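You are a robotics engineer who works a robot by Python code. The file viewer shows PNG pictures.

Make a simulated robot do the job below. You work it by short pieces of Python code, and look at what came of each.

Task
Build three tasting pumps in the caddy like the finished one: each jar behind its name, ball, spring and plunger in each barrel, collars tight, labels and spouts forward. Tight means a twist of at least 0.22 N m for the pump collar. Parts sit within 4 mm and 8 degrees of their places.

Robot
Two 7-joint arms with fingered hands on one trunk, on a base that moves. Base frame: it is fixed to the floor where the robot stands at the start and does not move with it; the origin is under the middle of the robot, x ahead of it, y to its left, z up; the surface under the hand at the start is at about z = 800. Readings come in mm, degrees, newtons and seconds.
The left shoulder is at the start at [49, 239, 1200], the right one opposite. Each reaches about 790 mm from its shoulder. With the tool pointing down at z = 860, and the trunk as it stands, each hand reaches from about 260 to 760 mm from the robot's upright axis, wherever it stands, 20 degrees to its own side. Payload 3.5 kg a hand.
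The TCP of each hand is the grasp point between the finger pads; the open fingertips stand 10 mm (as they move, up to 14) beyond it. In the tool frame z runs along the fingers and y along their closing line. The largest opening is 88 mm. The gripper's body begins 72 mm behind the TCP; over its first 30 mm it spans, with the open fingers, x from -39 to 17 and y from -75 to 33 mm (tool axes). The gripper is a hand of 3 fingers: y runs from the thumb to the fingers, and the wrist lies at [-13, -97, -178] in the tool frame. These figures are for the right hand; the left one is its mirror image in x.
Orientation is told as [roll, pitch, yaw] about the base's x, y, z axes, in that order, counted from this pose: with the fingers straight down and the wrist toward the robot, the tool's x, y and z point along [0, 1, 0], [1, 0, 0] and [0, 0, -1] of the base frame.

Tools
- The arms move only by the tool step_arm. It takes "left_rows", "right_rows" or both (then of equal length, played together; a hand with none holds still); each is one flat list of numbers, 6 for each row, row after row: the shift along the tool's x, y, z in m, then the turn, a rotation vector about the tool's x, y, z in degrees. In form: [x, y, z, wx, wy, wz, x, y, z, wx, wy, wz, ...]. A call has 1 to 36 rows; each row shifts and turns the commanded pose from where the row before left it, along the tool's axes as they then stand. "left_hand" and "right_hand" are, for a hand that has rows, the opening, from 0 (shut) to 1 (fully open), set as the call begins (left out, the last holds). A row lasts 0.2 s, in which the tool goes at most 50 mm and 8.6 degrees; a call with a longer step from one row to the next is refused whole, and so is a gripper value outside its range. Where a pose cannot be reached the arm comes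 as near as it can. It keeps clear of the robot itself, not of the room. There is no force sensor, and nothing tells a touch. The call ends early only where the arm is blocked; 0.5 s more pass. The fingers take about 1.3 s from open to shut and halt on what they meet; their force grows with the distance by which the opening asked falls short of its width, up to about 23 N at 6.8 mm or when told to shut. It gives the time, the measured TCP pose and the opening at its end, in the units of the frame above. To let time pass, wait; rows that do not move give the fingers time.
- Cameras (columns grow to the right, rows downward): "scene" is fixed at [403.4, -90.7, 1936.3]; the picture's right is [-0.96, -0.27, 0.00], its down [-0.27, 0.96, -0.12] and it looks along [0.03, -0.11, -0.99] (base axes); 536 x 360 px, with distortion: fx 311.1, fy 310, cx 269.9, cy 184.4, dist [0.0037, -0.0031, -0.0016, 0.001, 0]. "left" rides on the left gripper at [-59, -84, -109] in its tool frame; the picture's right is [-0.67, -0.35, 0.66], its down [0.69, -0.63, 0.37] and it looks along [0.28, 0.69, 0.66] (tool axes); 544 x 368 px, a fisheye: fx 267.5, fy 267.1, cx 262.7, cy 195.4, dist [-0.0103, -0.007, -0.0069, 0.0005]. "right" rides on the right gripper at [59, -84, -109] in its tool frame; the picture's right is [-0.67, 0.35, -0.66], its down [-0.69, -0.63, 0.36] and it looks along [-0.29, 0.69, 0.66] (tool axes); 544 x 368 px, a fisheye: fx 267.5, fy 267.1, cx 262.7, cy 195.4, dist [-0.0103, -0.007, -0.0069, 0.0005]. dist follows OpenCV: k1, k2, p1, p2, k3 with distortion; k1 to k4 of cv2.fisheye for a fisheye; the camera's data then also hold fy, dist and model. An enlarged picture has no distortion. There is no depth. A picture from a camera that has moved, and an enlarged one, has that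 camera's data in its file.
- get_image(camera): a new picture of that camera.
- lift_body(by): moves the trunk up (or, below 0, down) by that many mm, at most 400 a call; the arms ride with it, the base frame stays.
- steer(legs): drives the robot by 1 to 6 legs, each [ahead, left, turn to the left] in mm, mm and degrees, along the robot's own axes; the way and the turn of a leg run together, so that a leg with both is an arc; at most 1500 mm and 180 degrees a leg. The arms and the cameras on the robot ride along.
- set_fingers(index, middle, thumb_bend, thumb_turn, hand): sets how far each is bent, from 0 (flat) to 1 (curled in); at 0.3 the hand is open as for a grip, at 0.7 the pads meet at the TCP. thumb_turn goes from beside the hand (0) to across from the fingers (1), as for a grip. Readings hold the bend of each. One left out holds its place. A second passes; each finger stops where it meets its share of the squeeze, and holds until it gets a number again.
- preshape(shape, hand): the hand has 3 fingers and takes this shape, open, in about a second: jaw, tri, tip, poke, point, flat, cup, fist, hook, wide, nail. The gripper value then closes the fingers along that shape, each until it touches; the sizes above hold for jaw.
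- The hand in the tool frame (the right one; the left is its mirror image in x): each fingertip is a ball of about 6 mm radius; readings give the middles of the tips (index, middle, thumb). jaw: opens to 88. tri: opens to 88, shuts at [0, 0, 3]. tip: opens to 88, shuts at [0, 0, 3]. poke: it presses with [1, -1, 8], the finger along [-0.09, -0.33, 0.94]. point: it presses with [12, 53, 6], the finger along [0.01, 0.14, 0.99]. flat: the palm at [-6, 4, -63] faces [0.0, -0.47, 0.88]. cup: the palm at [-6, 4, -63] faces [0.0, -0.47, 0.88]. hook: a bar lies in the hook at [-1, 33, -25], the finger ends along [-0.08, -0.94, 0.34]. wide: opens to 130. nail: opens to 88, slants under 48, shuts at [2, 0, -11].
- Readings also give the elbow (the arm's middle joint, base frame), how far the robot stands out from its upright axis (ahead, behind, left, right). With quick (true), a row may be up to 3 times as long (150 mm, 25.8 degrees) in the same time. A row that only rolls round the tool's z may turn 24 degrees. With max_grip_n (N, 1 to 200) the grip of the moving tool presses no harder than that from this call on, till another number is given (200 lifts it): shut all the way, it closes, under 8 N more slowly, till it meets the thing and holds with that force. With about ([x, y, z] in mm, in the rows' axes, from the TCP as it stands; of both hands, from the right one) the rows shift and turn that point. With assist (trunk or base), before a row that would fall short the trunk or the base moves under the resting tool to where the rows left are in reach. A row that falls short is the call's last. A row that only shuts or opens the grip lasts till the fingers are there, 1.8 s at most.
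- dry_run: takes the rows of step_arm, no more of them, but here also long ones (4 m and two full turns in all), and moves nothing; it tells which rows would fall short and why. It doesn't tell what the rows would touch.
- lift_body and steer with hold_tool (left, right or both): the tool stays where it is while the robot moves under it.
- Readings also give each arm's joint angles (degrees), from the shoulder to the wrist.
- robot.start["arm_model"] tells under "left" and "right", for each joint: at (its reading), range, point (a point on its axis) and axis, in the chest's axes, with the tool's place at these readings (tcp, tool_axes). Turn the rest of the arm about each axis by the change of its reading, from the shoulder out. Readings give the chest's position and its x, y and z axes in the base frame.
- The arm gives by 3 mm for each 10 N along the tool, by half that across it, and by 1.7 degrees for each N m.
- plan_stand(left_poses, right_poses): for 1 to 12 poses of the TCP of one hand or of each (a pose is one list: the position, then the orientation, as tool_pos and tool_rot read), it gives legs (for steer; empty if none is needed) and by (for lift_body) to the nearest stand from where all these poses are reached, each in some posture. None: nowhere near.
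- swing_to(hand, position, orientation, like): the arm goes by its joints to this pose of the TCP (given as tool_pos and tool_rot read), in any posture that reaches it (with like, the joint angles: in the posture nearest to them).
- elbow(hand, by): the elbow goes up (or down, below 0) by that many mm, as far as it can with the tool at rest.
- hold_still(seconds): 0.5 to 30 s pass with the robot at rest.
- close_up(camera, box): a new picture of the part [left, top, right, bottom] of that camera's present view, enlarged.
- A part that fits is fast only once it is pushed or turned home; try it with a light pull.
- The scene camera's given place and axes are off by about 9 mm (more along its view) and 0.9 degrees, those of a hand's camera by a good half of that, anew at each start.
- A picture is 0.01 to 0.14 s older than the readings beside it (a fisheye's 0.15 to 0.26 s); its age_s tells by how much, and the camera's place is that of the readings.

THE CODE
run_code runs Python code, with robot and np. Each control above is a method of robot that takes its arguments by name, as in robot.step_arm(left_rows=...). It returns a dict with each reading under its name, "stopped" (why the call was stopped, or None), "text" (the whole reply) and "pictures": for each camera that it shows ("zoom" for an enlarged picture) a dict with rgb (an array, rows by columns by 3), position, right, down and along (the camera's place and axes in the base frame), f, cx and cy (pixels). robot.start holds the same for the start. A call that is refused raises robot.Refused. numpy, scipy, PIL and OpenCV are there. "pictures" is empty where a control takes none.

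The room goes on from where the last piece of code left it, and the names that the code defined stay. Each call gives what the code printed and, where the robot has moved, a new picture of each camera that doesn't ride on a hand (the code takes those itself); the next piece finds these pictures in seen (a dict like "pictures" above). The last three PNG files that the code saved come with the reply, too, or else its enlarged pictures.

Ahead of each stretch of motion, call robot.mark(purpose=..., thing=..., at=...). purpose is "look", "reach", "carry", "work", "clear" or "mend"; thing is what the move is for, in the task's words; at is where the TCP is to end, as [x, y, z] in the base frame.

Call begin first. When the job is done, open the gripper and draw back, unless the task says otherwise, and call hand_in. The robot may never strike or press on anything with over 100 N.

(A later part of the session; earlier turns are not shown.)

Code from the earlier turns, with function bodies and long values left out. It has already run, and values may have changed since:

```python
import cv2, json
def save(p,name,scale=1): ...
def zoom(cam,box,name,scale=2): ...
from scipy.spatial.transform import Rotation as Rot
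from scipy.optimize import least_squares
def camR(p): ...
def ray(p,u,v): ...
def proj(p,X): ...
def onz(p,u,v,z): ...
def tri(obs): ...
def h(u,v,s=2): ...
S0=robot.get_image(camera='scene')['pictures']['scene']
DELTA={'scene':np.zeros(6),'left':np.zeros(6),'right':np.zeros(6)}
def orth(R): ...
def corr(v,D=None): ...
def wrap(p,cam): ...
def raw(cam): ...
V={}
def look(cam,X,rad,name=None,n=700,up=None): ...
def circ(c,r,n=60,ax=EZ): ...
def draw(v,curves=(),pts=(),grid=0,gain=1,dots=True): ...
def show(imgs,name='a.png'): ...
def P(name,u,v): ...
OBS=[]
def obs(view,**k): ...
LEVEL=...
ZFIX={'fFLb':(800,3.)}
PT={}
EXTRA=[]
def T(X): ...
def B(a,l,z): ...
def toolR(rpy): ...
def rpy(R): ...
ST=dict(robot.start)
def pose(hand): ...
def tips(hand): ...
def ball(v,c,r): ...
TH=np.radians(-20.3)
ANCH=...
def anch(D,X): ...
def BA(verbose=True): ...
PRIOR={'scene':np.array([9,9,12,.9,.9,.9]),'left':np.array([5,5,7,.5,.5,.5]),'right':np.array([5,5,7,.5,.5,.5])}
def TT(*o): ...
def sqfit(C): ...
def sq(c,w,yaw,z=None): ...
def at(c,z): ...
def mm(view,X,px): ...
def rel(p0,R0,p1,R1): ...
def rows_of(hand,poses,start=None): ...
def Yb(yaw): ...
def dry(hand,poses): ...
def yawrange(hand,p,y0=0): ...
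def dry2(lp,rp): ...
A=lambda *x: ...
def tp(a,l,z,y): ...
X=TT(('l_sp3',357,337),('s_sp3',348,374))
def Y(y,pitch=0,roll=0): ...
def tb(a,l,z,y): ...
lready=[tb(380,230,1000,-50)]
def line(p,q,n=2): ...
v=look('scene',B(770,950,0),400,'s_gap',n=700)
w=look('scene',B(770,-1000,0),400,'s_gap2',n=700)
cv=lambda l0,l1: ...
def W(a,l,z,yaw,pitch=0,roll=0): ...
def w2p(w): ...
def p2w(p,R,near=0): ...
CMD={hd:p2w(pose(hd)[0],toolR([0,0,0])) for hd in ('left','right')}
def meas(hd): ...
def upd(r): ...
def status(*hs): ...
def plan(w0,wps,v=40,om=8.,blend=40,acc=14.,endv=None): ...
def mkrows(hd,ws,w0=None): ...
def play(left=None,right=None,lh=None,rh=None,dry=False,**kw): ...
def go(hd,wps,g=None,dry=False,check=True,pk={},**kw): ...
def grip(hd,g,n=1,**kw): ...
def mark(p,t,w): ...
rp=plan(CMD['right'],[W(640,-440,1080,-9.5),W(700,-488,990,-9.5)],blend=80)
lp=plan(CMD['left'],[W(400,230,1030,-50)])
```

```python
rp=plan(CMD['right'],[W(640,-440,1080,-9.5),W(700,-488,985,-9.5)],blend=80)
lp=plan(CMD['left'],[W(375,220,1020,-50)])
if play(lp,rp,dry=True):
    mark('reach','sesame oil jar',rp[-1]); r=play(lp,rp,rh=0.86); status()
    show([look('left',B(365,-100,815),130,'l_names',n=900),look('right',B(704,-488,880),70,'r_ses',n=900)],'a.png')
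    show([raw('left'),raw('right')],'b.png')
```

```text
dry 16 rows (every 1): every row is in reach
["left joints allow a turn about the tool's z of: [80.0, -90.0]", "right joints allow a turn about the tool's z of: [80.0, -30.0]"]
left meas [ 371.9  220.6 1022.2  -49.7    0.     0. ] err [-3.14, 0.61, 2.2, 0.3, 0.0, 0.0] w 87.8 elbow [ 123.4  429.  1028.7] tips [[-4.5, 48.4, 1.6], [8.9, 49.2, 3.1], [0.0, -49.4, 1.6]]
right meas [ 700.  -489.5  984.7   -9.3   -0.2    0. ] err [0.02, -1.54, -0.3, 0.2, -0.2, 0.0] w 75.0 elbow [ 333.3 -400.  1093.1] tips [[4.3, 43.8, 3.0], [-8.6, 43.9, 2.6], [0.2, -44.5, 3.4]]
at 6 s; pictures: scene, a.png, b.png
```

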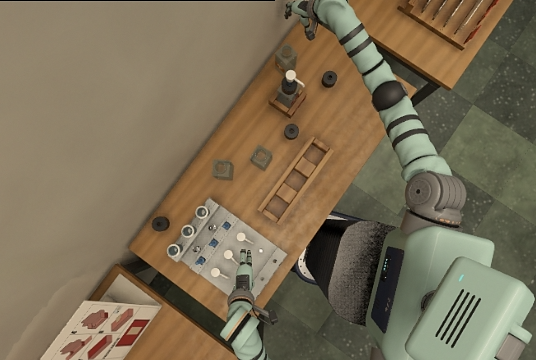

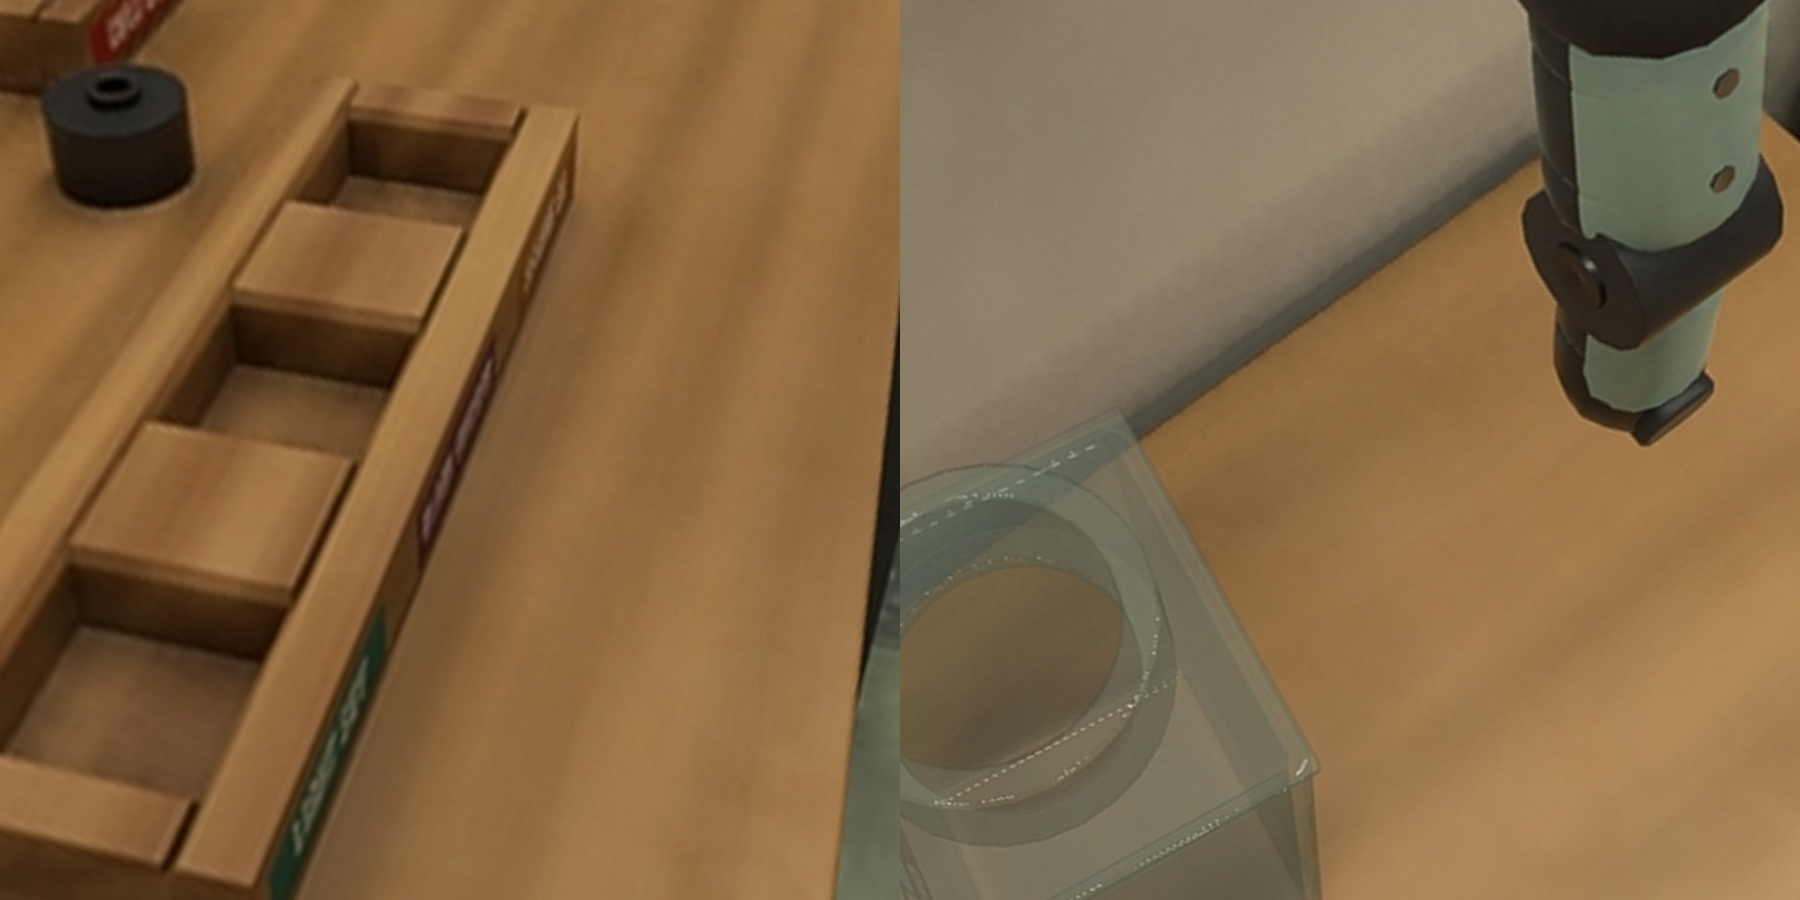

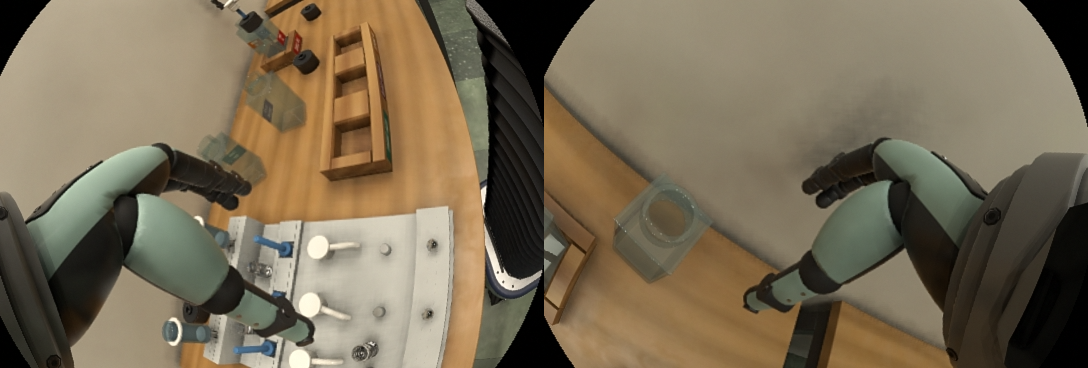

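```python
ses=B(704.3,-488.1,904.5)
v=look('scene',B(680,-450,870),130,'s_ses2',n=800); w=look('right',B(690,-440,880),90,'r_ses2',n=800)
cv=[sq(ses,57,80.5,904.5),sq(ses,57,80.5,798)]
show([draw(v,cv),draw(w,cv)],'a.png')
S1=raw('scene'); show([cv2.resize(S0['rgb'][0:260,130:400],None,fx=3,fy=3),cv2.resize(S1['rgb'][0:260,130:400],None,fx=3,fy=3)],'b.png')
print(r['text'])
```

```text
clock: 5.7
left_tool_pos: [425.3, 77.9, 1022.2]
left_tool_rot: [0.0, 0.0, -70.0]
left_width: 87.8
left_shape: jaw
left_bend: [0.3, 0.3, 0.3, 0.97]
left_fingertips: [[-4.5, 48.4, 1.6], [8.9, 49.2, 3.1], [0.0, -49.4, 1.6]]
left_joint angles: [46.4, 32.7, -21.7, 116.8, 105.0, -114.3, 30.3]
left_elbow: [264.6, 359.5, 1028.7]
right_tool_pos: [486.7, -702.0, 984.7]
right_tool_rot: [0.0, -0.2, -29.6]
right_width: 75.0
right_shape: jaw
right_bend: [0.36, 0.35, 0.36, 0.98]
right_fingertips: [[4.3, 43.8, 3.0], [-8.6, 43.9, 2.6], [0.2, -44.5, 3.4]]
right_joint angles: [32.2, 60.2, 22.5, 54.6, 64.8, -85.6, 20.4]
right_elbow: [173.8, -490.8, 1093.1]
left joints allow a turn about the tool's z of: [80.0, -90.0]
right joints allow a turn about the tool's z of: [80.0, -30.0]
trunk travel left (down, up): [-275.0, 180.0]
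robot x, y, heading: [-1.9, 0.9, 0.0]
stands out: [541.0, 230.0, 431.0, 747.0]
chest position: [-0.5, -1.4, 1199.0]
chest axes: [[0.996, 0.0001, -0.0892], [0.0, 1.0, 0.0013], [0.0892, -0.0013, 0.996]]
at 6 s; pictures: a.png, b.png
```

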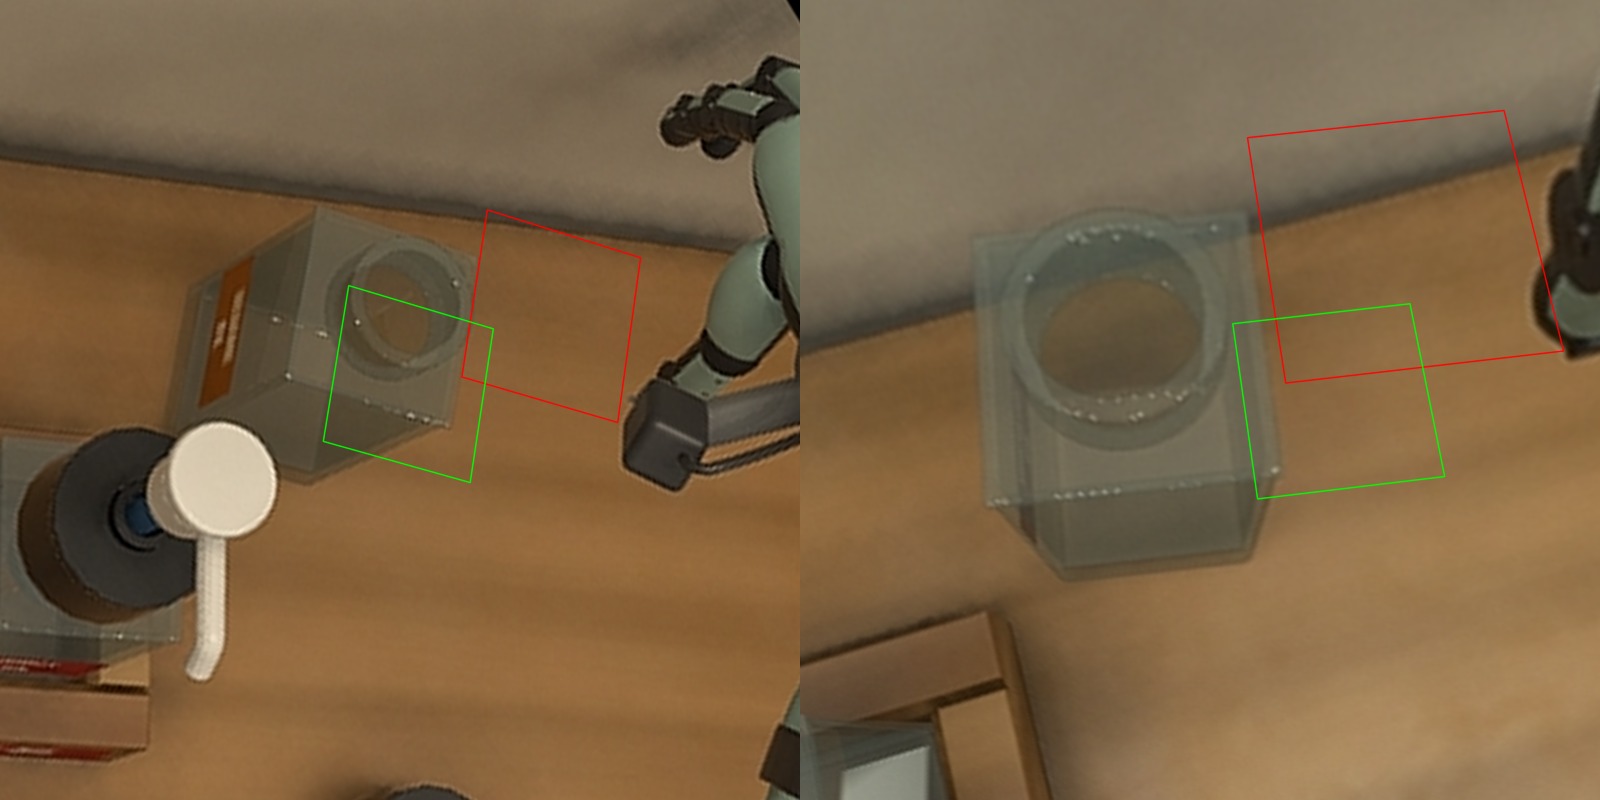

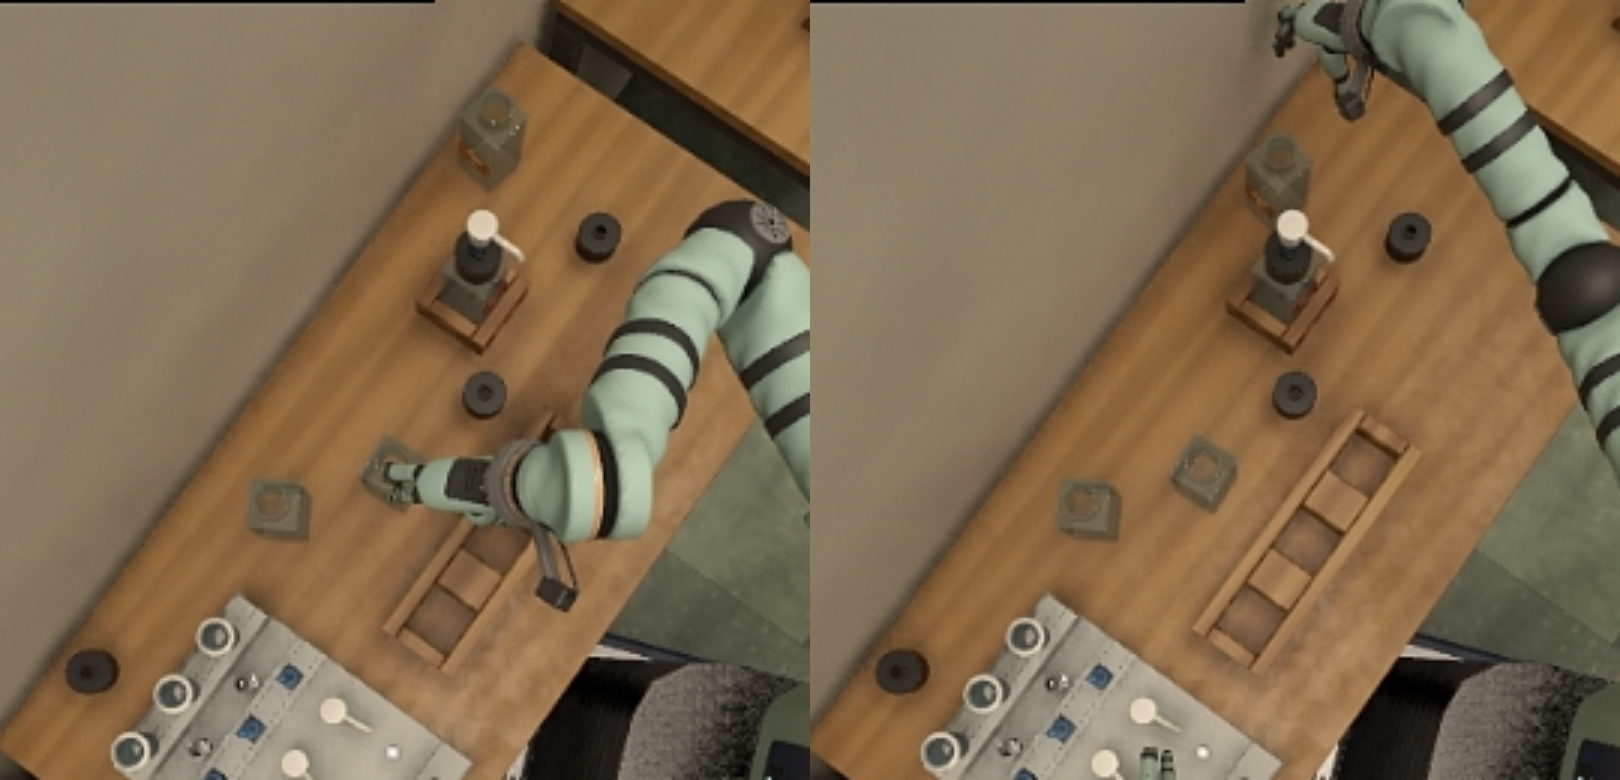

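```python
def crops(cam,names,rad=12,n=220,tag=None,percol=7):
    ims=[]
    for k in names:
        v=look(cam,PT[k],rad,f'{tag}_{k}',n=n); im=draw(v,gain=1.2); m=(n-1)//2
        for d in(-1,1):
            cv2.line(im,(m+d*25,m),(m+d*45,m),(255,0,0),1); cv2.line(im,(m,m+d*25),(m,m+d*45),(255,0,0),1)
        cv2.putText(im,f'{k}',(3,12),0,0.45,(255,255,0),1); ims.append(im)
    while len(ims)%percol and len(ims)>percol: ims.append(np.zeros_like(ims[0]))
    return np.vstack([np.hstack(ims[i:i+percol]) for i in range(0,len(ims),percol)])
show([crops('left',['h1','h2','p1','g1','g2','g3','prFR','cFL','cBL','cFR','cBR','d1FL','colA','fhead'],rad=18,n=200,tag='L1')],'a.png')
show([crops('scene',['cFR','cBR','fFR','fFL'],rad=18,n=200,tag='S1'),crops('right',['fFR'],rad=18,n=200,tag='R1')],'b.png')
```

```text
at 6 s; pictures: a.png, b.png
```

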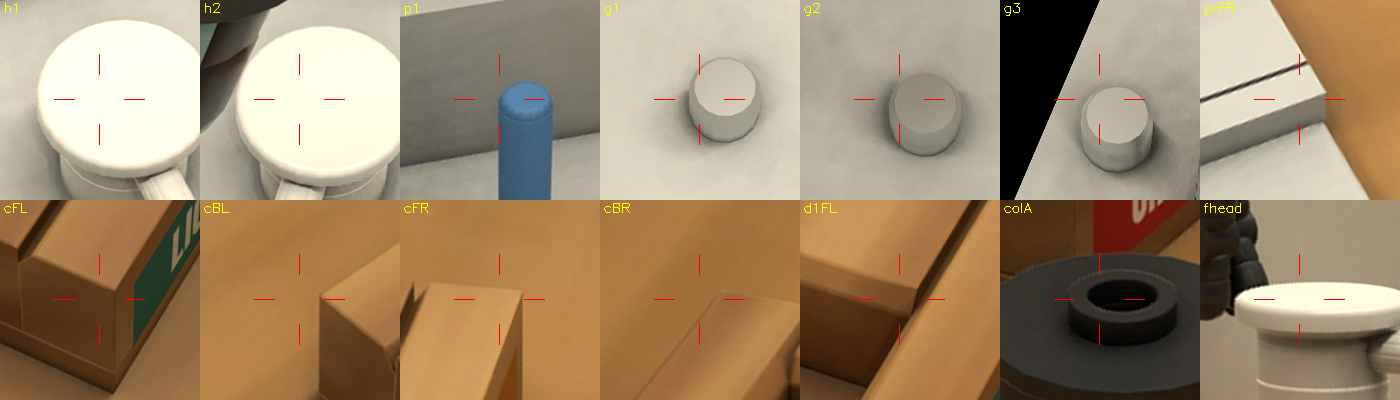

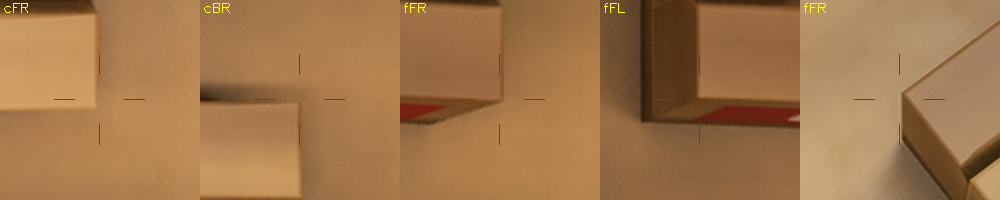

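```python
def cobs(tag,**k):
    for n,(u,v) in k.items(): OBS.append((f'{tag}_{n}',n,u,v))
cobs('L1',p1=(126,100),g1=(125,87),g2=(124,103),g3=(117,115),prFR=(126,92),cFL=(115,91),cBL=(120,95),cFR=(122,91),cBR=(120,90),d1FL=(111,85),colA=(122,93),fhead=(120,91))
cobs('S1',cFR=(97,108),cBR=(99,103)); cobs('R1',fFR=(101,92))
obs('s_ses2',jFL=(287,376),jFR=(449,428),jBL=(317,208),jBR=(477,257)); obs('r_ses2',jFL=(186,507),jFR=(482,476),jBL=(172,237),jBR=(447,211))
LEVEL.append(['jFL','jFR','jBL','jBR'])
BA(0.6); print(np.array(anch(DELTA,None)))
for n in PT: print(n,T(PT[n]),end='; ')
```

```text
L1_cFR cFR:0.9
S1_cFR cFR:0.9
l_rack h1:0.3 h2:0.1 h3:0.3 p1:0.1 p2:0.1 p3:0.3 brFR:0.7 brBR:0.2 prFR:0.5 prBR:0.3 colC:0.1
r4 cBL:0.2 cFL:0.2 cBR:0.2 cFR:0.9
r_rack h1:0.3 h2:0.1 h3:0.3 p1:0.5 p2:0.3 p3:0.1 brFR:0.3 brBR:0.6 brFL:0.1 prFR:0.3 prBR:1.1 prFL:0.3 colC:0.3
s_rack h1:0.4 h2:0.2 h3:0.3 p1:0.1 p2:0.3 p3:0.3 brFR:1.4 brBR:0.5 brFL:0.1 prFR:0.6 prBR:0.4 prFL:0.3
scene [2.1, 5.1, 4.77, -0.89, -0.35, 0.05] sd [2.69, 3.07, 0.92, 0.15, 0.14, 0.05]
left [4.97, -2.85, 0.85, -0.38, -0.53, -0.17] sd [0.65, 0.59, 0.66, 0.08, 0.1, 0.06]
right [6.65, 4.02, -11.43, -0.05, -0.47, -0.56] sd [0.71, 0.61, 0.84, 0.06, 0.1, 0.05]
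[ 0.6  0.4  2.1  0.9  0.3 -0.7  0.5 -0.1  1.9 -0.4 -0.6 -1.2]
brBR [615.7 134.6 853.7]; brFL [575.  374.7 853.9]; brFR [575.2 134.6 854.1]; cBL [460.9  68.4 836.8]; cBR [ 462.  -260.9  836.8]; cFL [360.9  67.9 836.7]; cFR [ 362.7 -261.7  836.7]; colA [ 528.  -233.2  837.5]; colC [709.  312.3 837.7]; d1BL [440.7 -14.2 836.8]; d1BR [440.9 -63.1 836.8]; d1FL [381.6 -14.6 837. ]; d1FR [381.4 -63.4 836.8]; fFL [ 561.4 -276.3  836.9]; fFLb [ 563.4 -277.5  798.7]; fFR [ 562.5 -375.1  836.8]; fhead [ 611.5 -325.1 1016.8]; g1 [365.4 179.  821.6]; g2 [365.1 253.8 821.6]; g3 [364.9 328.7 821.6]; h1 [450.4 178.9 834.6]; h2 [450.1 253.9 834.6]; h3 [450.  329.  834.7]; p1 [515.2 179.1 884.3]; p2 [515.2 254.4 884.2]; p3 [514.9 329.  884.2]; prBR [535.9 134.3 816.4]; prFL [494.9 374.2 816.6]; prFR [496.  134.1 816.7]; jBL [ 725.6 -400.5  910.6]; jBR [ 715.9 -456.5  910.5]; jFL [ 670.  -390.7  910.6]; jFR [ 659.5 -446.4  910.6];
at 6 s; pictures: none, as the robot has not moved
```

```python
def skey(v): return v['cam']+':'+','.join('%.1f'%x for x in v['p0'])
STOP={}
def corr(v,D=None):
    D=D or {**DELTA,**STOP}
    d=D[v['cam']]+(D.get(skey(v),0) if v['cam']!='scene' else 0); R0_=v['R0']
    Rv=v['Rrel']@cv2.Rodrigues(np.radians(d[3:]))[0].T@R0_
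    q={k:v[k] for k in ('f','cx','cy','fy','dist','model') if k in v}
    q.update(position=v['p0']+R0_.T@d[:3],right=Rv[0],down=Rv[1],along=Rv[2]); return q
from scipy.sparse import lil_matrix
def BA(verbose=0.8):
    names=sorted({o[1] for o in OBS}); names=[n for n in names if sum(o[1]==n for o in OBS)>=2 or any(n in g for g in LEVEL)]
    ob=[o for o in OBS if o[1] in names]
    for n in names:
        if n not in PT:
            l=[P(o[0],o[2],o[3]) for o in ob if o[1]==n]; PT[n]=tri(l)[0] if len(l)>1 else onz(*l[0],830)
    stops=sorted({skey(V[o[0]]) for o in ob if V[o[0]]['cam']!='scene'})
    cams=list(DELTA)+stops; k0=6*len(cams); allD={**DELTA,**STOP}
    x0=np.r_[np.concatenate([allD.get(c,np.zeros(6)) for c in cams]),np.concatenate([PT[n] for n in names])]
    idx={n:i for i,n in enumerate(names)}
    # each observation as a ray in the nominal camera frame
    G={}
    for o in ob:
        v=V[o[0]]; d=v['Rrel'].T@np.array([(o[2]-v['cx'])/v['f'],(o[3]-v['cy'])/v['f'],1]); d/=np.linalg.norm(d)
        e1=np.cross(d,[0,1,0.1]); e1/=np.linalg.norm(e1); G.setdefault(skey(v),[v,[],[],[],[]])
        g=G[skey(v)]; g[1].append(idx[o[1]]); g[2].append(e1); g[3].append(np.cross(d,e1)); g[4].append(o[1])
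    for g in G.values(): g[2]=np.array(g[2]); g[3]=np.array(g[3])
    pr=np.concatenate([PRIOR.get(c,np.array([.25,.25,.25,.06,.06,.06])) for c in cams])
    def res(x,rep=False):
        D={c:x[6*i:6*i+6] for i,c in enumerate(cams)}; X=x[k0:].reshape(-1,3); r=[]
        for k,(v,ii,e1,e2,nn) in G.items():
            d=D[v['cam']]+D.get(k,0); Rc=cv2.Rodrigues(np.radians(d[3:]))[0].T@v['R0']; c=(X[ii]-v['p0']-v['R0'].T@d[:3])@Rc.T
            e=np.c_[(c*e1).sum(1),(c*e2).sum(1)]; r.append(e.ravel()/0.35)
            if rep: print(k,'rms %.2f'%np.sqrt((e**2).mean()),np.round(D.get(k,0),2).tolist(),' '.join('%s:%.1f'%(n,np.linalg.norm(q)) for n,q in zip(nn,e) if np.linalg.norm(q)>rep))
        r.append(x[:k0]/pr)
        for g in LEVEL:
            z=np.array([X[idx[n],2] for n in g if n in idx]); r.append((z-z.mean())/0.2)
        for n,(z,s) in ZFIX.items(): r.append([(X[idx[n],2]-z)/s])
        for fn in EXTRA: r.append(fn(D,{n:X[idx[n]] for n in names}))
        return np.concatenate(r)
    s=least_squares(res,x0,loss='soft_l1',f_scale=2.,x_scale='jac')
    for i,c in enumerate(cams): (DELTA if c in DELTA else STOP)[c]=s.x[6*i:6*i+6]
    for n in names: PT[n]=s.x[k0:].reshape(-1,3)[idx[n]]
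    sd=np.sqrt(np.diag(np.linalg.pinv(s.jac.T@s.jac)))
    if verbose: res(s.x,verbose)
    for i,c in enumerate(DELTA): print(c,np.round(DELTA[c],2).tolist(),'sd',np.round(sd[6*i:6*i+6],2).tolist())
BA(); print(np.array(anch(DELTA,None)))
for n in ['h1','h3','g1','cFL','cFR','cBL','cBR','fFLb','fhead','jFL','jBR']: print(n,T(PT[n]),end='; ')
ses=np.mean([PT[k] for k in ['jFL','jFR','jBL','jBR']],0); print('ses',T(ses))
cv=[sq(ses,56.5,80,ses[2]),sq(ses,56.5,80,800),circ(at(ses,ses[2]+20),20.5),circ(at(ses,ses[2]+20),16.5)]
show([draw(look('right',at(ses,900),60,n=700),cv),draw(look('scene',at(ses,870),80,n=700),cv)],'a.png')
```

```text
scene:403.4,-90.7,1936.3 rms 0.26 0 brFR:1.2
left:389.8,145.4,1119.6 rms 0.21 [0.12, -0.09, -0.03, 0.02, 0.05, 0.03] 
right:333.9,-157.1,1223.8 rms 0.29 [0.0, -0.0, -0.03, -0.0, -0.01, 0.01] prBR:0.9 cFR:1.1
left:341.3,136.1,1130.5 rms 0.23 [-0.11, 0.08, 0.03, -0.02, -0.06, -0.03] 
right:444.8,-607.9,1091.4 rms 0.17 [0.01, 0.01, 0.02, -0.0, 0.0, -0.02] 
scene [-0.0, 5.28, 5.39, -0.85, -0.24, 0.07] sd [2.72, 2.97, 1.08, 0.15, 0.14, 0.06]
left [4.74, -2.97, 1.56, -0.31, -0.43, -0.18] sd [0.67, 0.62, 0.78, 0.09, 0.12, 0.08]
right [6.9, 4.08, -10.88, -0.08, -0.45, -0.59] sd [0.74, 0.64, 0.96, 0.1, 0.12, 0.08]
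[ 0.3  0.4  1.6  0.9  0.  -0.5  0.2  0.1  1.5 -0.4 -0.5 -0.9]
h1 [450.9 178.3 834.4]; h3 [450.5 328.3 834.4]; g1 [365.8 178.5 821.2]; cFL [361.4  67.4 836.8]; cFR [ 362.4 -262.   836.8]; cBL [461.2  67.9 836.8]; cBR [ 462.2 -261.4  836.8]; fFLb [ 563.5 -277.9  799.1]; fhead [ 611.8 -325.4 1016.9]; jFL [ 670.3 -391.3  910.2]; jBR [ 716.2 -457.2  910.2]; ses [ 693.  -424.2  910.2]
at 6 s; pictures: a.png
```

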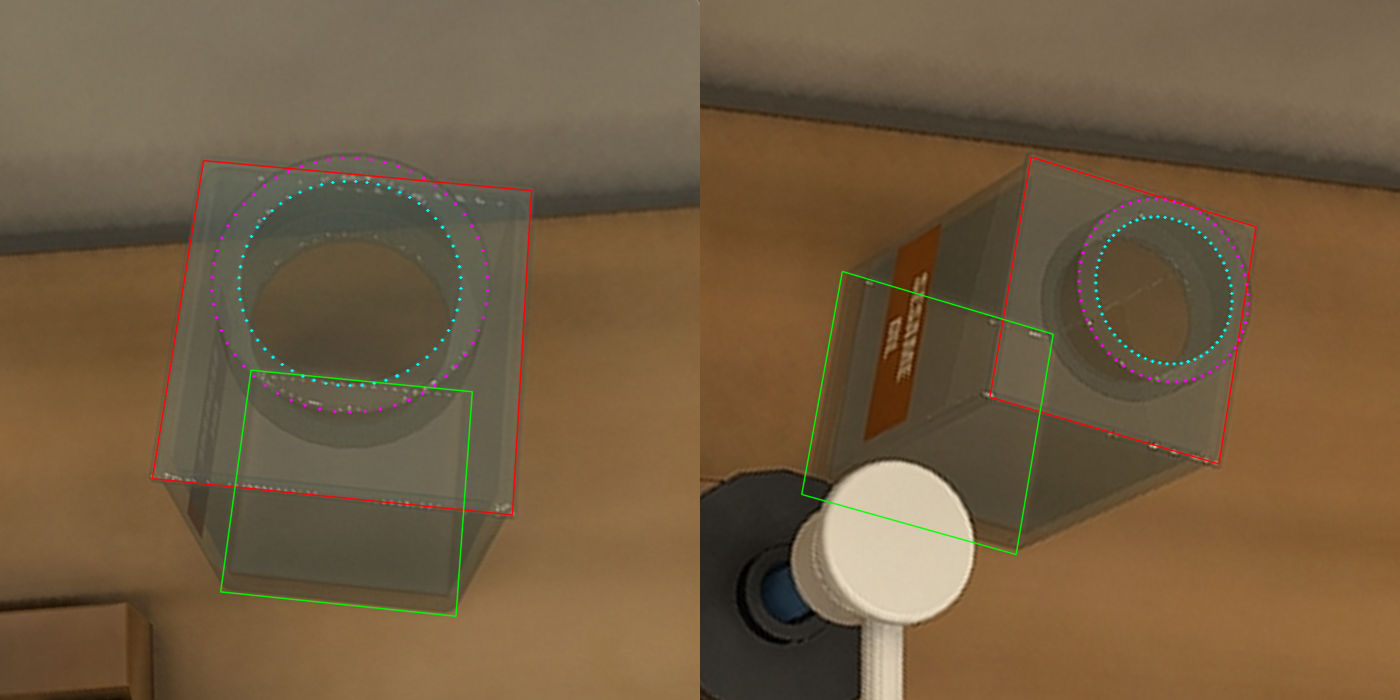

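```python
def tcp(c,z,yaw,off=(0,0)):
    y=np.radians(yaw); yh=np.array([np.cos(y),np.sin(y)]); xh=np.array([-np.sin(y),np.cos(y)])
    q=np.array(c[:2],float)-off[0]*xh-off[1]*yh; return W(q[0],q[1],z,yaw)
def sync(*hs):
    for hd in hs or ('left','right'): CMD[hd]=meas(hd)
def up(w,dz): w=np.array(w,float); w[2]+=dz; return w
sync()
g=tcp(T(ses),925,25,(-2,0.3))
mark('reach','sesame oil jar',g)
r=go('right',[up(g,40),(g,15)],g=0.72,pk=dict(blend=20)); status('right')
def tipc(v,hd): return [ball(v,q,6) for q in tips(hd)]
v=look('right',at(ses,915),55,n=700); w=look('scene',at(ses,915),80,n=700)
show([draw(v,cv+tipc(v,'right')),draw(w,cv+tipc(w,'right'))],'a.png')
```

```text
dry 9 rows (every 1): every row is in reach
["right joints allow a turn about the tool's z of: [120.0, -20.0]"]
right meas [ 692.2 -419.2  926.4   24.7    0.2    0.3] err [0.3, 3.3, 1.4, -0.3, 0.2, 0.3] w 64.2 elbow [ 334.9 -384.  1065.2] tips [[5.3, 37.8, 3.4], [-9.1, 37.9, 2.5], [-0.3, -39.4, 2.4]]
at 8 s; pictures: scene, a.png
```

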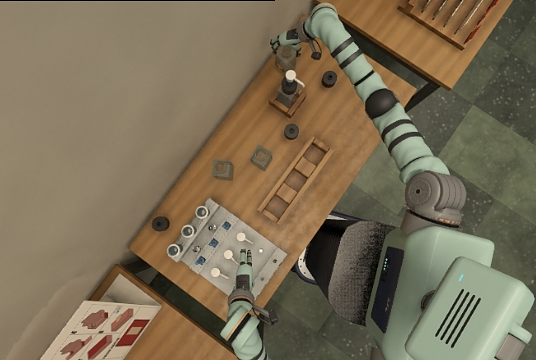

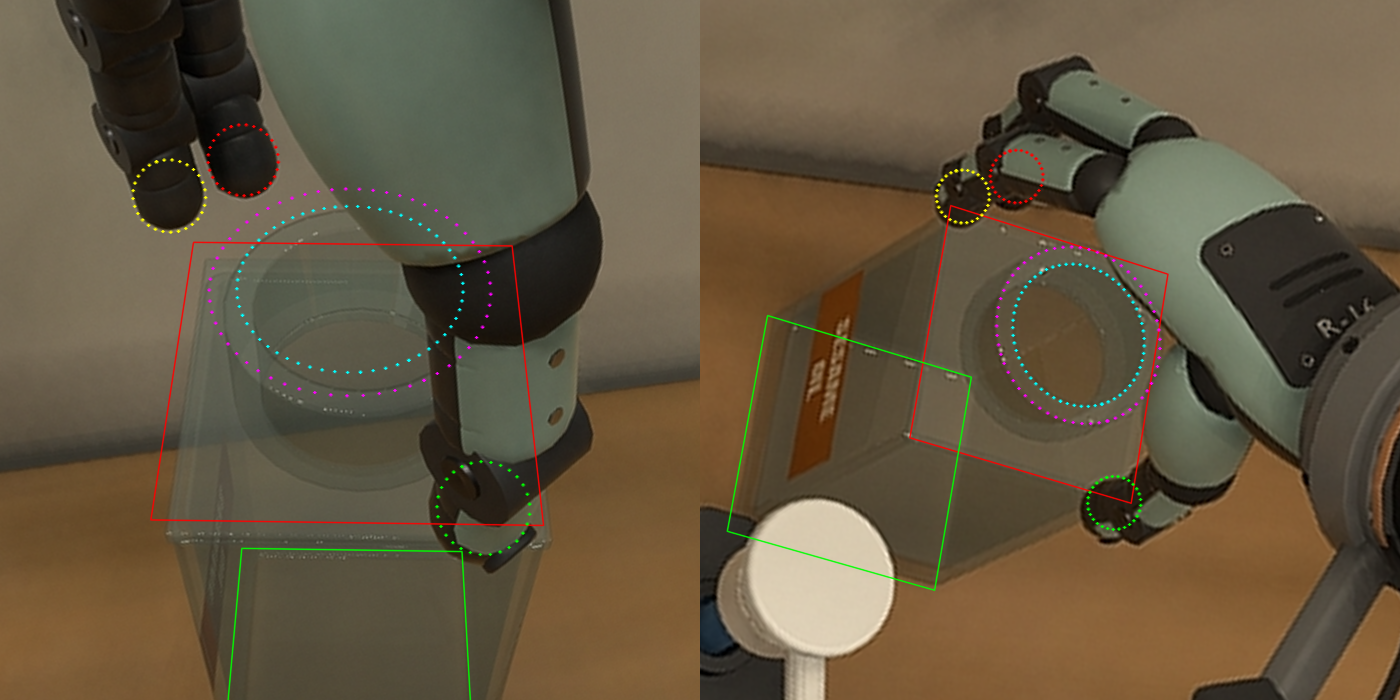

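```python
r=robot.get_image(camera='right'); print(r['text']); print(r.keys()); print(r['pictures']['right']['position'], v['p0'])
v=look('right',at(ses,915),55,'r_ses3',n=700); w=look('scene',at(ses,915),80,'s_ses3',n=700)
show([draw(v,cv+tipc(v,'right')),draw(w,cv+tipc(w,'right'))],'a.png')
show([v,w],'b.png')
```

```text
taken
dict_keys(['stopped', 'text', 'taken', 'pictures'])
[ 416.7 -580.7 1035. ] [ 416.7 -580.7 1035. ]
at 8 s; pictures: a.png, b.png
```

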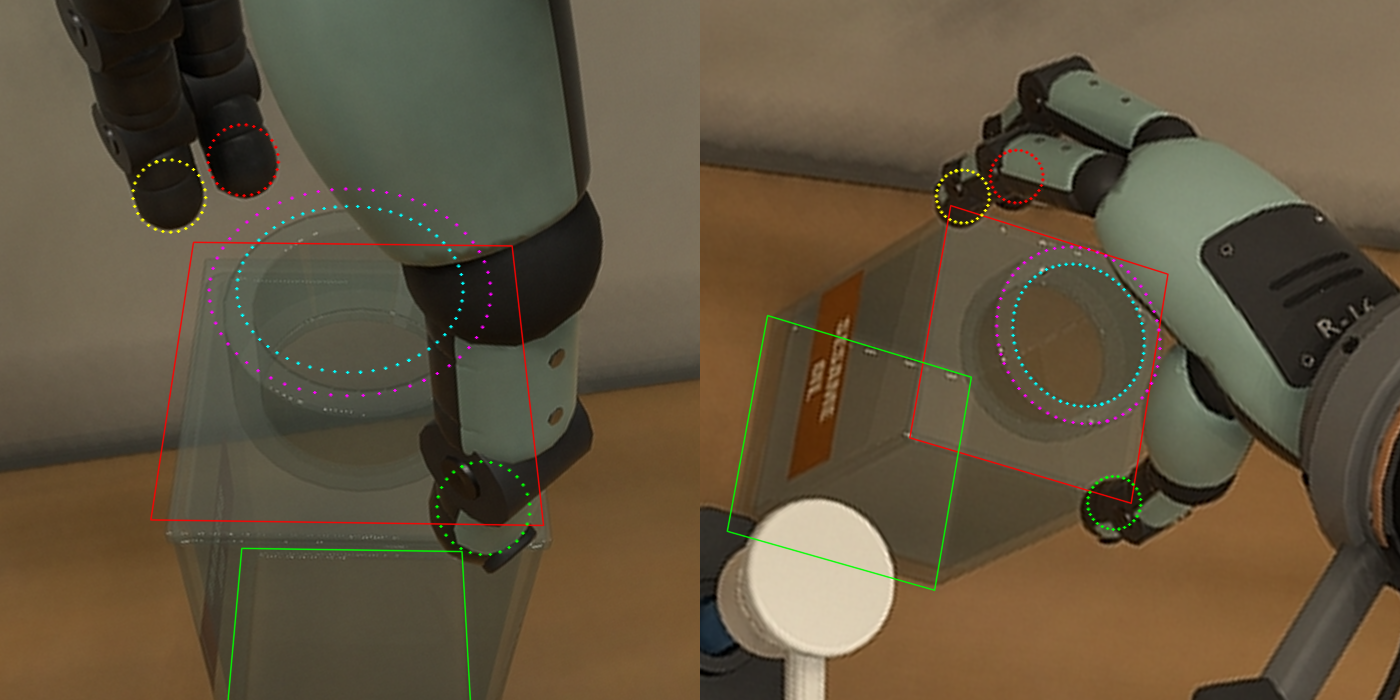

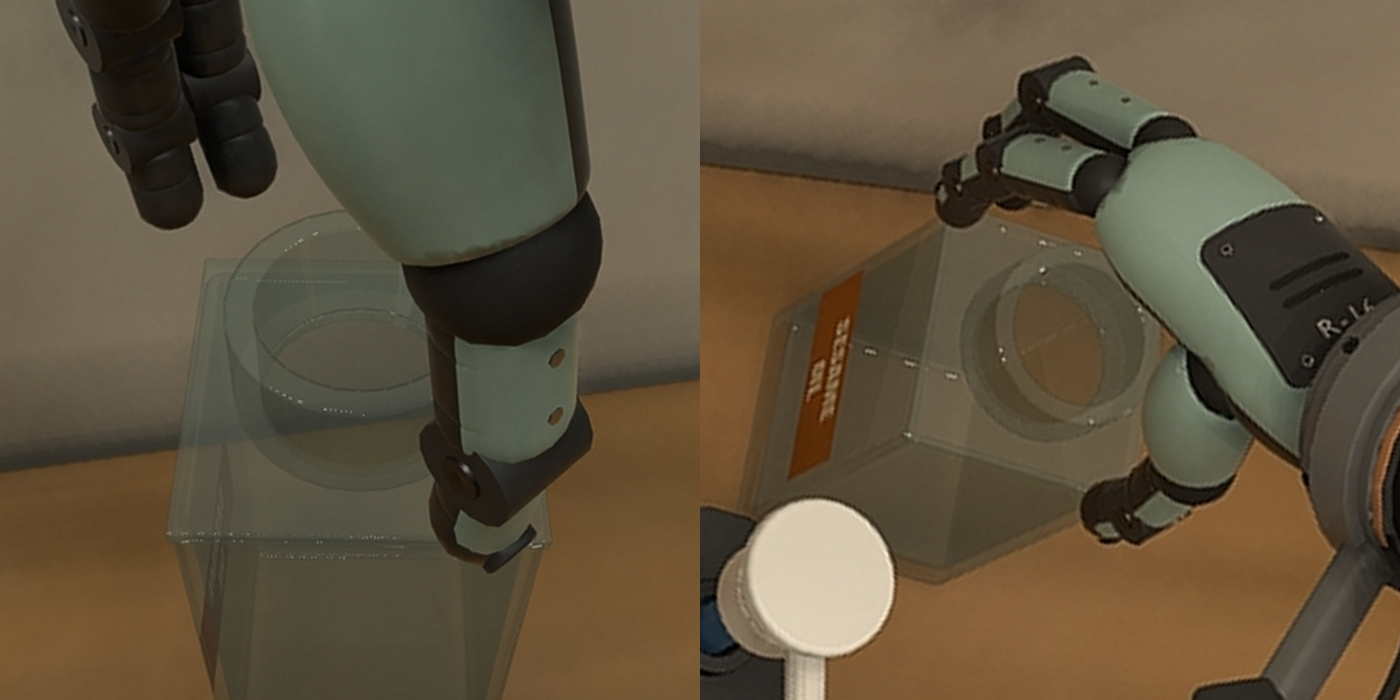

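```python
obs('r_ses3',jFL=(166,538),jFR=(551,547),jBL=(204,258))
t=tips('right'); ANCH+= [('r_ses3',t[0],167,196,1.),('r_ses3',t[1],241,163,1.),('s_ses3',t[0],259,203,1.2)]
BA(); print(np.array(anch({**DELTA,**STOP},None)))
for n in ['h1','h3','g1','cFL','cFR','cBL','cBR','fFLb','fhead','jFL','jBR']: print(n,T(PT[n]),end='; ')
ses=np.mean([PT[k] for k in ['jFL','jFR','jBL','jBR']],0); print('ses',T(ses))
cv=[sq(ses,57,80,ses[2]),sq(ses,57,80,800),circ(at(ses,ses[2]+20),20.5),circ(at(ses,ses[2]+20),16.5)]
show([draw(v,cv+tipc(v,'right')),draw(w,cv+tipc(w,'right'))],'a.png')
```

```text
scene:403.4,-90.7,1936.3 rms 0.28 0 brFR:1.2
left:389.8,145.4,1119.6 rms 0.22 [0.15, -0.14, 0.01, 0.03, 0.06, 0.05] 
right:333.9,-157.1,1223.8 rms 0.30 [-0.14, -0.0, -0.19, 0.0, -0.05, 0.01] prBR:1.0 cFR:1.2
left:341.3,136.1,1130.5 rms 0.23 [-0.14, 0.13, -0.01, -0.03, -0.07, -0.05] 
right:444.8,-607.9,1091.4 rms 0.38 [-0.06, 0.33, 0.11, -0.06, 0.0, -0.02] jBL:1.0
right:416.7,-580.7,1035.0 rms 0.30 [0.23, -0.31, 0.06, 0.05, 0.04, -0.0] 
scene [-2.85, 1.86, 5.42, -1.0, -0.09, 0.06] sd [2.63, 2.84, 0.94, 0.14, 0.14, 0.05]
left [4.75, -2.98, 2.59, -0.35, -0.32, -0.17] sd [0.65, 0.61, 0.72, 0.09, 0.12, 0.08]
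right [8.12, 4.26, -8.93, -0.18, -0.6, -0.58] sd [0.58, 0.52, 0.82, 0.09, 0.12, 0.07]
[-0.2 -0.2  1.1  0.2 -0.7 -0.5 -0.4  0.1  1.1 -0.6 -0.4 -0.3 -0.1  1.   0.   0.4  0.6 -1. ]
h1 [451.4 178.1 832.8]; h3 [451.  328.5 832.8]; g1 [366.1 178.3 819.7]; cFL [361.7  67.1 835.1]; cFR [ 362.7 -263.   835.1]; cBL [461.7  67.5 835.1]; cBR [ 462.7 -262.3  835.1]; fFLb [ 564.  -278.8  797.2]; fhead [ 613.1 -326.4 1015. ]; jFL [ 671.7 -393.1  905.7]; jBR [ 718.1 -459.5  905.7]; ses [ 694.6 -426.2  905.7]
at 8 s; pictures: a.png
```

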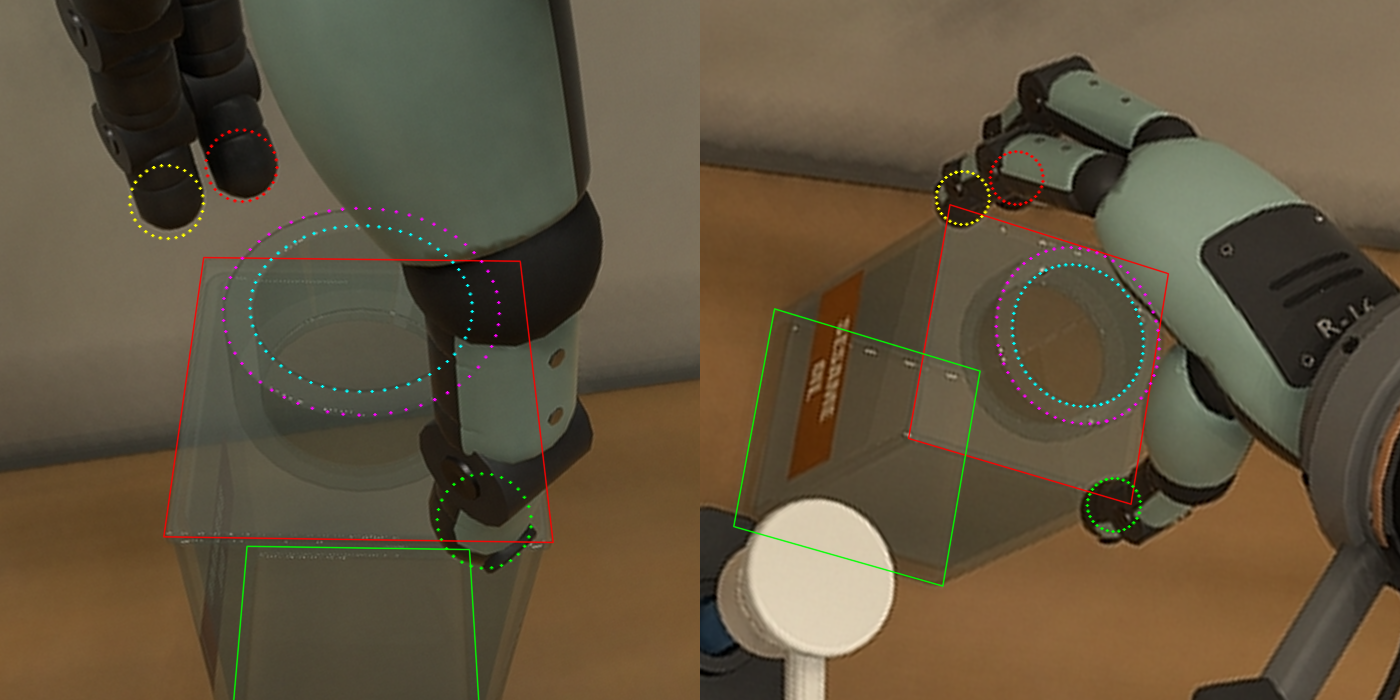

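```python
z=robot.dry_run(left_rows=[0.]*6,right_rows=[0.]*6)
for hd in ('left','right'):
    q=np.array(z[hd+' fingertips at the last pose, as now bent (base frame)']); print(hd,'cmd-meas',T((q-np.array(tips(hd))).mean(0)))
def fix(hd,target,g=None,v=10,**kw):
    "move so that the measured pose becomes target (adds the present tracking error)"
    e=meas(hd)-CMD[hd]; return go(hd,[(np.array(target)-e,v)],g=g,check=False,**kw)
g=tcp(T(ses),921,25,(-2,0.3))
fix('right',g); status('right'); print('target',g)
```

```text
left cmd-meas [ 1.5 -1.1  0.2]
right cmd-meas [-1.1 -0.7 -0.3]
["right joints allow a turn about the tool's z of: [120.0, -10.0]"]
right meas [ 694.1 -424.3  919.7   25.3    0.1   -0.2] err [0.92, 3.47, 0.1, 0.0, 0.3, 0.1] w 64.2 elbow [ 335.3 -380.  1066.9] tips [[5.3, 37.8, 3.4], [-9.1, 37.9, 2.5], [-0.3, -39.4, 2.4]]
target [ 693.5 -424.5  921.    25.     0.     0. ]
at 9 s; pictures: scene
```

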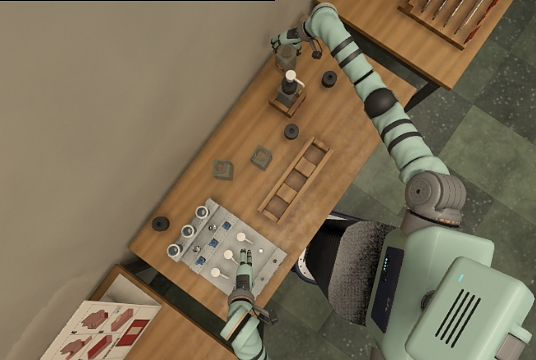

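```python
_rng=np.random.default_rng(0)
def truecmd(*hs,n=8):
    hs=hs or ('left','right'); S=_rng.uniform(-1,1,(n,3))*0.9; S[1::2]=-S[0::2]+_rng.uniform(-.002,.002,(n//2,3)); A_={hd:[] for hd in hs}; B_={hd:[] for hd in hs}
    for s in S:
        z=robot.dry_run(**{hd+'_rows':[float(x) for x in s]+[0.,0,0] for hd in hs})
        for hd in hs:
            B_[hd]+=z[hd+' fingertips at the last pose, as now bent (base frame)']; A_[hd]+=[s*1000+np.array(t) for t in ST[hd+'_fingertips']]
    for hd in hs:
        a=np.array(A_[hd]); b=np.array(B_[hd]); R=orth((b-b.mean(0)).T@(a-a.mean(0))); p=b.mean(0)-R@a.mean(0)
        CMD[hd]=p2w(p,R,near=CMD[hd][3])
import time; t0=time.time(); truecmd(); print(time.time()-t0); status(); truecmd(); status()
mark('reach','sesame oil jar',g)
r=grip('right',0); status('right')
v=look('right',at(ses,915),55,n=700); w=look('scene',at(ses,915),80,n=700)
show([draw(v,cv+tipc(v,'right')),draw(w,cv+tipc(w,'right'))],'a.png')
```

```text
13.763365983963013
left meas [ 371.9  220.1 1021.8  -49.7    0.     0. ] err [-1.38, 0.76, -0.47, 0.29, 0.0, 0.01] w 87.8 elbow [ 126.1  429.3 1027.6] tips [[-4.5, 48.4, 1.6], [8.9, 49.2, 3.1], [0.0, -49.4, 1.6]]
right meas [ 694.1 -424.3  919.7   25.3    0.1   -0.2] err [2.06, 0.81, -1.1, 0.22, 0.15, -0.02] w 64.2 elbow [ 335.3 -380.  1066.9] tips [[5.3, 37.8, 3.4], [-9.1, 37.9, 2.5], [-0.3, -39.4, 2.4]]
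left meas [ 371.9  220.1 1021.8  -49.7    0.     0. ] err [-1.47, 0.87, -0.45, 0.28, -0.0, 0.03] w 87.8 elbow [ 126.1  429.3 1027.6] tips [[-4.5, 48.4, 1.6], [8.9, 49.2, 3.1], [0.0, -49.4, 1.6]]
right meas [ 694.1 -424.3  919.7   25.3    0.1   -0.2] err [2.02, 0.78, -1.12, 0.23, 0.16, -0.04] w 64.2 elbow [ 335.3 -380.  1066.9] tips [[5.3, 37.8, 3.4], [-9.1, 37.9, 2.5], [-0.3, -39.4, 2.4]]
["right joints allow a turn about the tool's z of: [120.0, -10.0]"]
right meas [ 694.  -424.4  919.3   25.3    0.1   -0.2] err [1.93, 0.74, -1.52, 0.23, 0.16, -0.04] w 33.8 elbow [ 336.9 -384.3 1069.1] tips [[5.1, 20.7, 2.9], [-8.8, 21.6, 2.8], [0.3, -24.7, 1.6]]
at 10 s; pictures: scene, a.png
```

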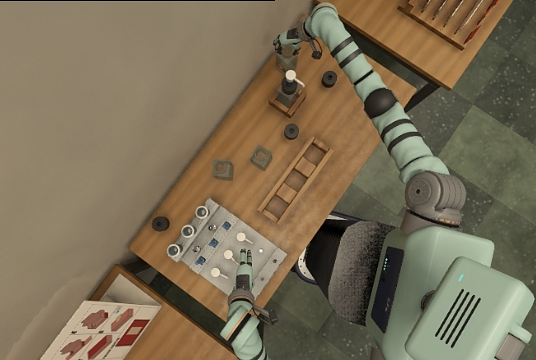

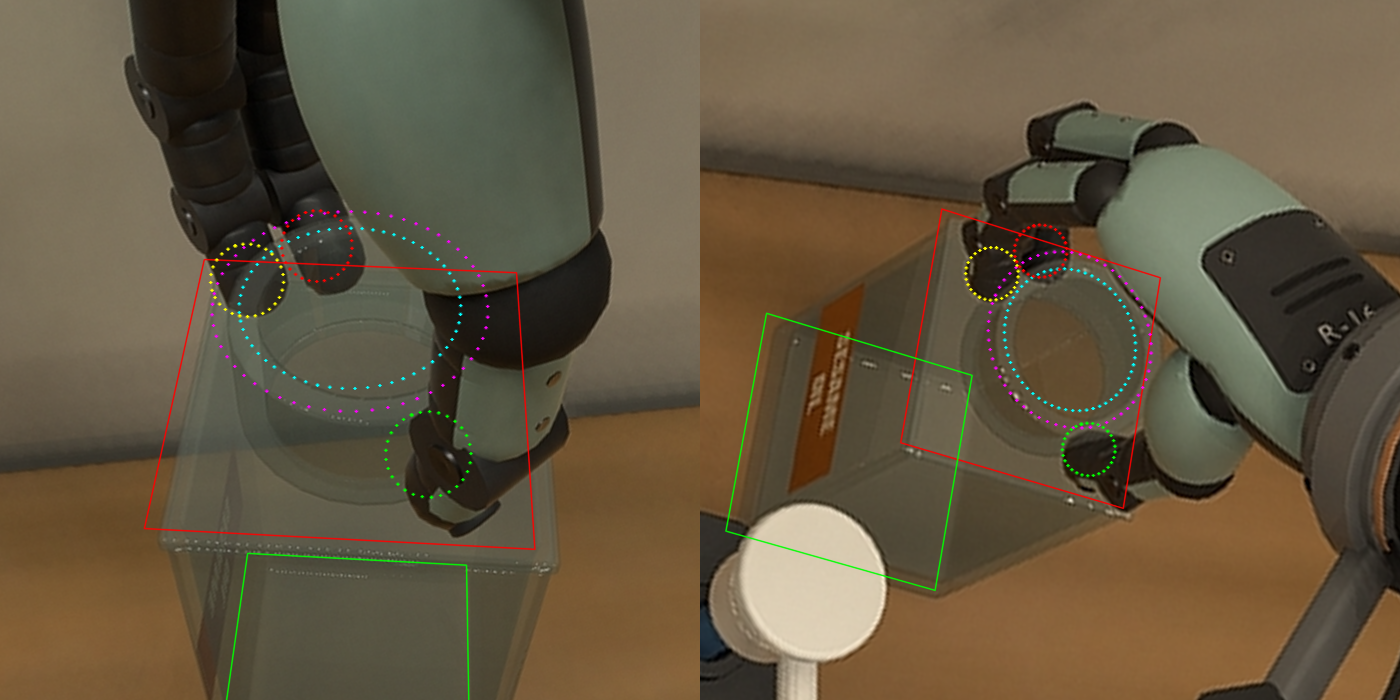

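```python
def pocket(i):
    c=np.mean([PT[k] for k in ['cFL','cFR','cBL','cBR']],0); e=(PT['cFL']+PT['cBL']-PT['cFR']-PT['cBR']); e[2]=0; e/=np.linalg.norm(e)
    return T(c+e*115*(2-i))
print([pocket(i) for i in (1,2,3)])
w0=CMD['right'].copy(); hv=tcp(pocket(3),966,125.2,(-3,-2))
mark('carry','sesame oil jar',hv)
r=go('right',[(up(w0,55),20),W(520,-440,985,60),up(hv,15),(hv,15)],pk=dict(blend=[25,90,12])); status('right')
p,R=pose('right'); c0=p+R@np.array([-3,-2,0]); 
def jarcv(c,zs,yaw): return [sq(c,57,yaw,zs),sq(c,57,yaw,zs-106),circ(at(c,zs+20),20.5),circ(at(c,zs+20),16.5)]
cv=jarcv(c0,p[2]-13.5,meas('right')[3]-25.3+80)
pk_=[sq(B(*pocket(3)),60,0)]
show([draw(look('right',at(c0,900),75,'rj',n=600),cv+pk_),draw(look('scene',at(c0,900),75,'sj',n=600),cv+pk_),draw(look('left',at(c0,900),90,'lj',n=600),cv+pk_)],'a.png')
```

```text
[array([411.9,  17.3, 835.1]), array([412.2, -97.7, 835.1]), array([ 412.6, -212.7,  835.1])]
dry 17 rows (every 1): every row is in reach
["right joints allow a turn about the tool's z of: [90.0, -170.0]"]
right meas [ 410.7 -212.1  966.4  125.3   -0.3    0.1] err [1.74, 0.7, 0.4, 0.1, -0.3, 0.1] w 28.9 elbow [ 251.9 -436.9 1046.7] tips [[4.5, 19.6, 2.9], [-9.6, 20.1, 4.0], [0.1, -24.5, 2.3]]
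at 15 s; pictures: scene, a.png
```

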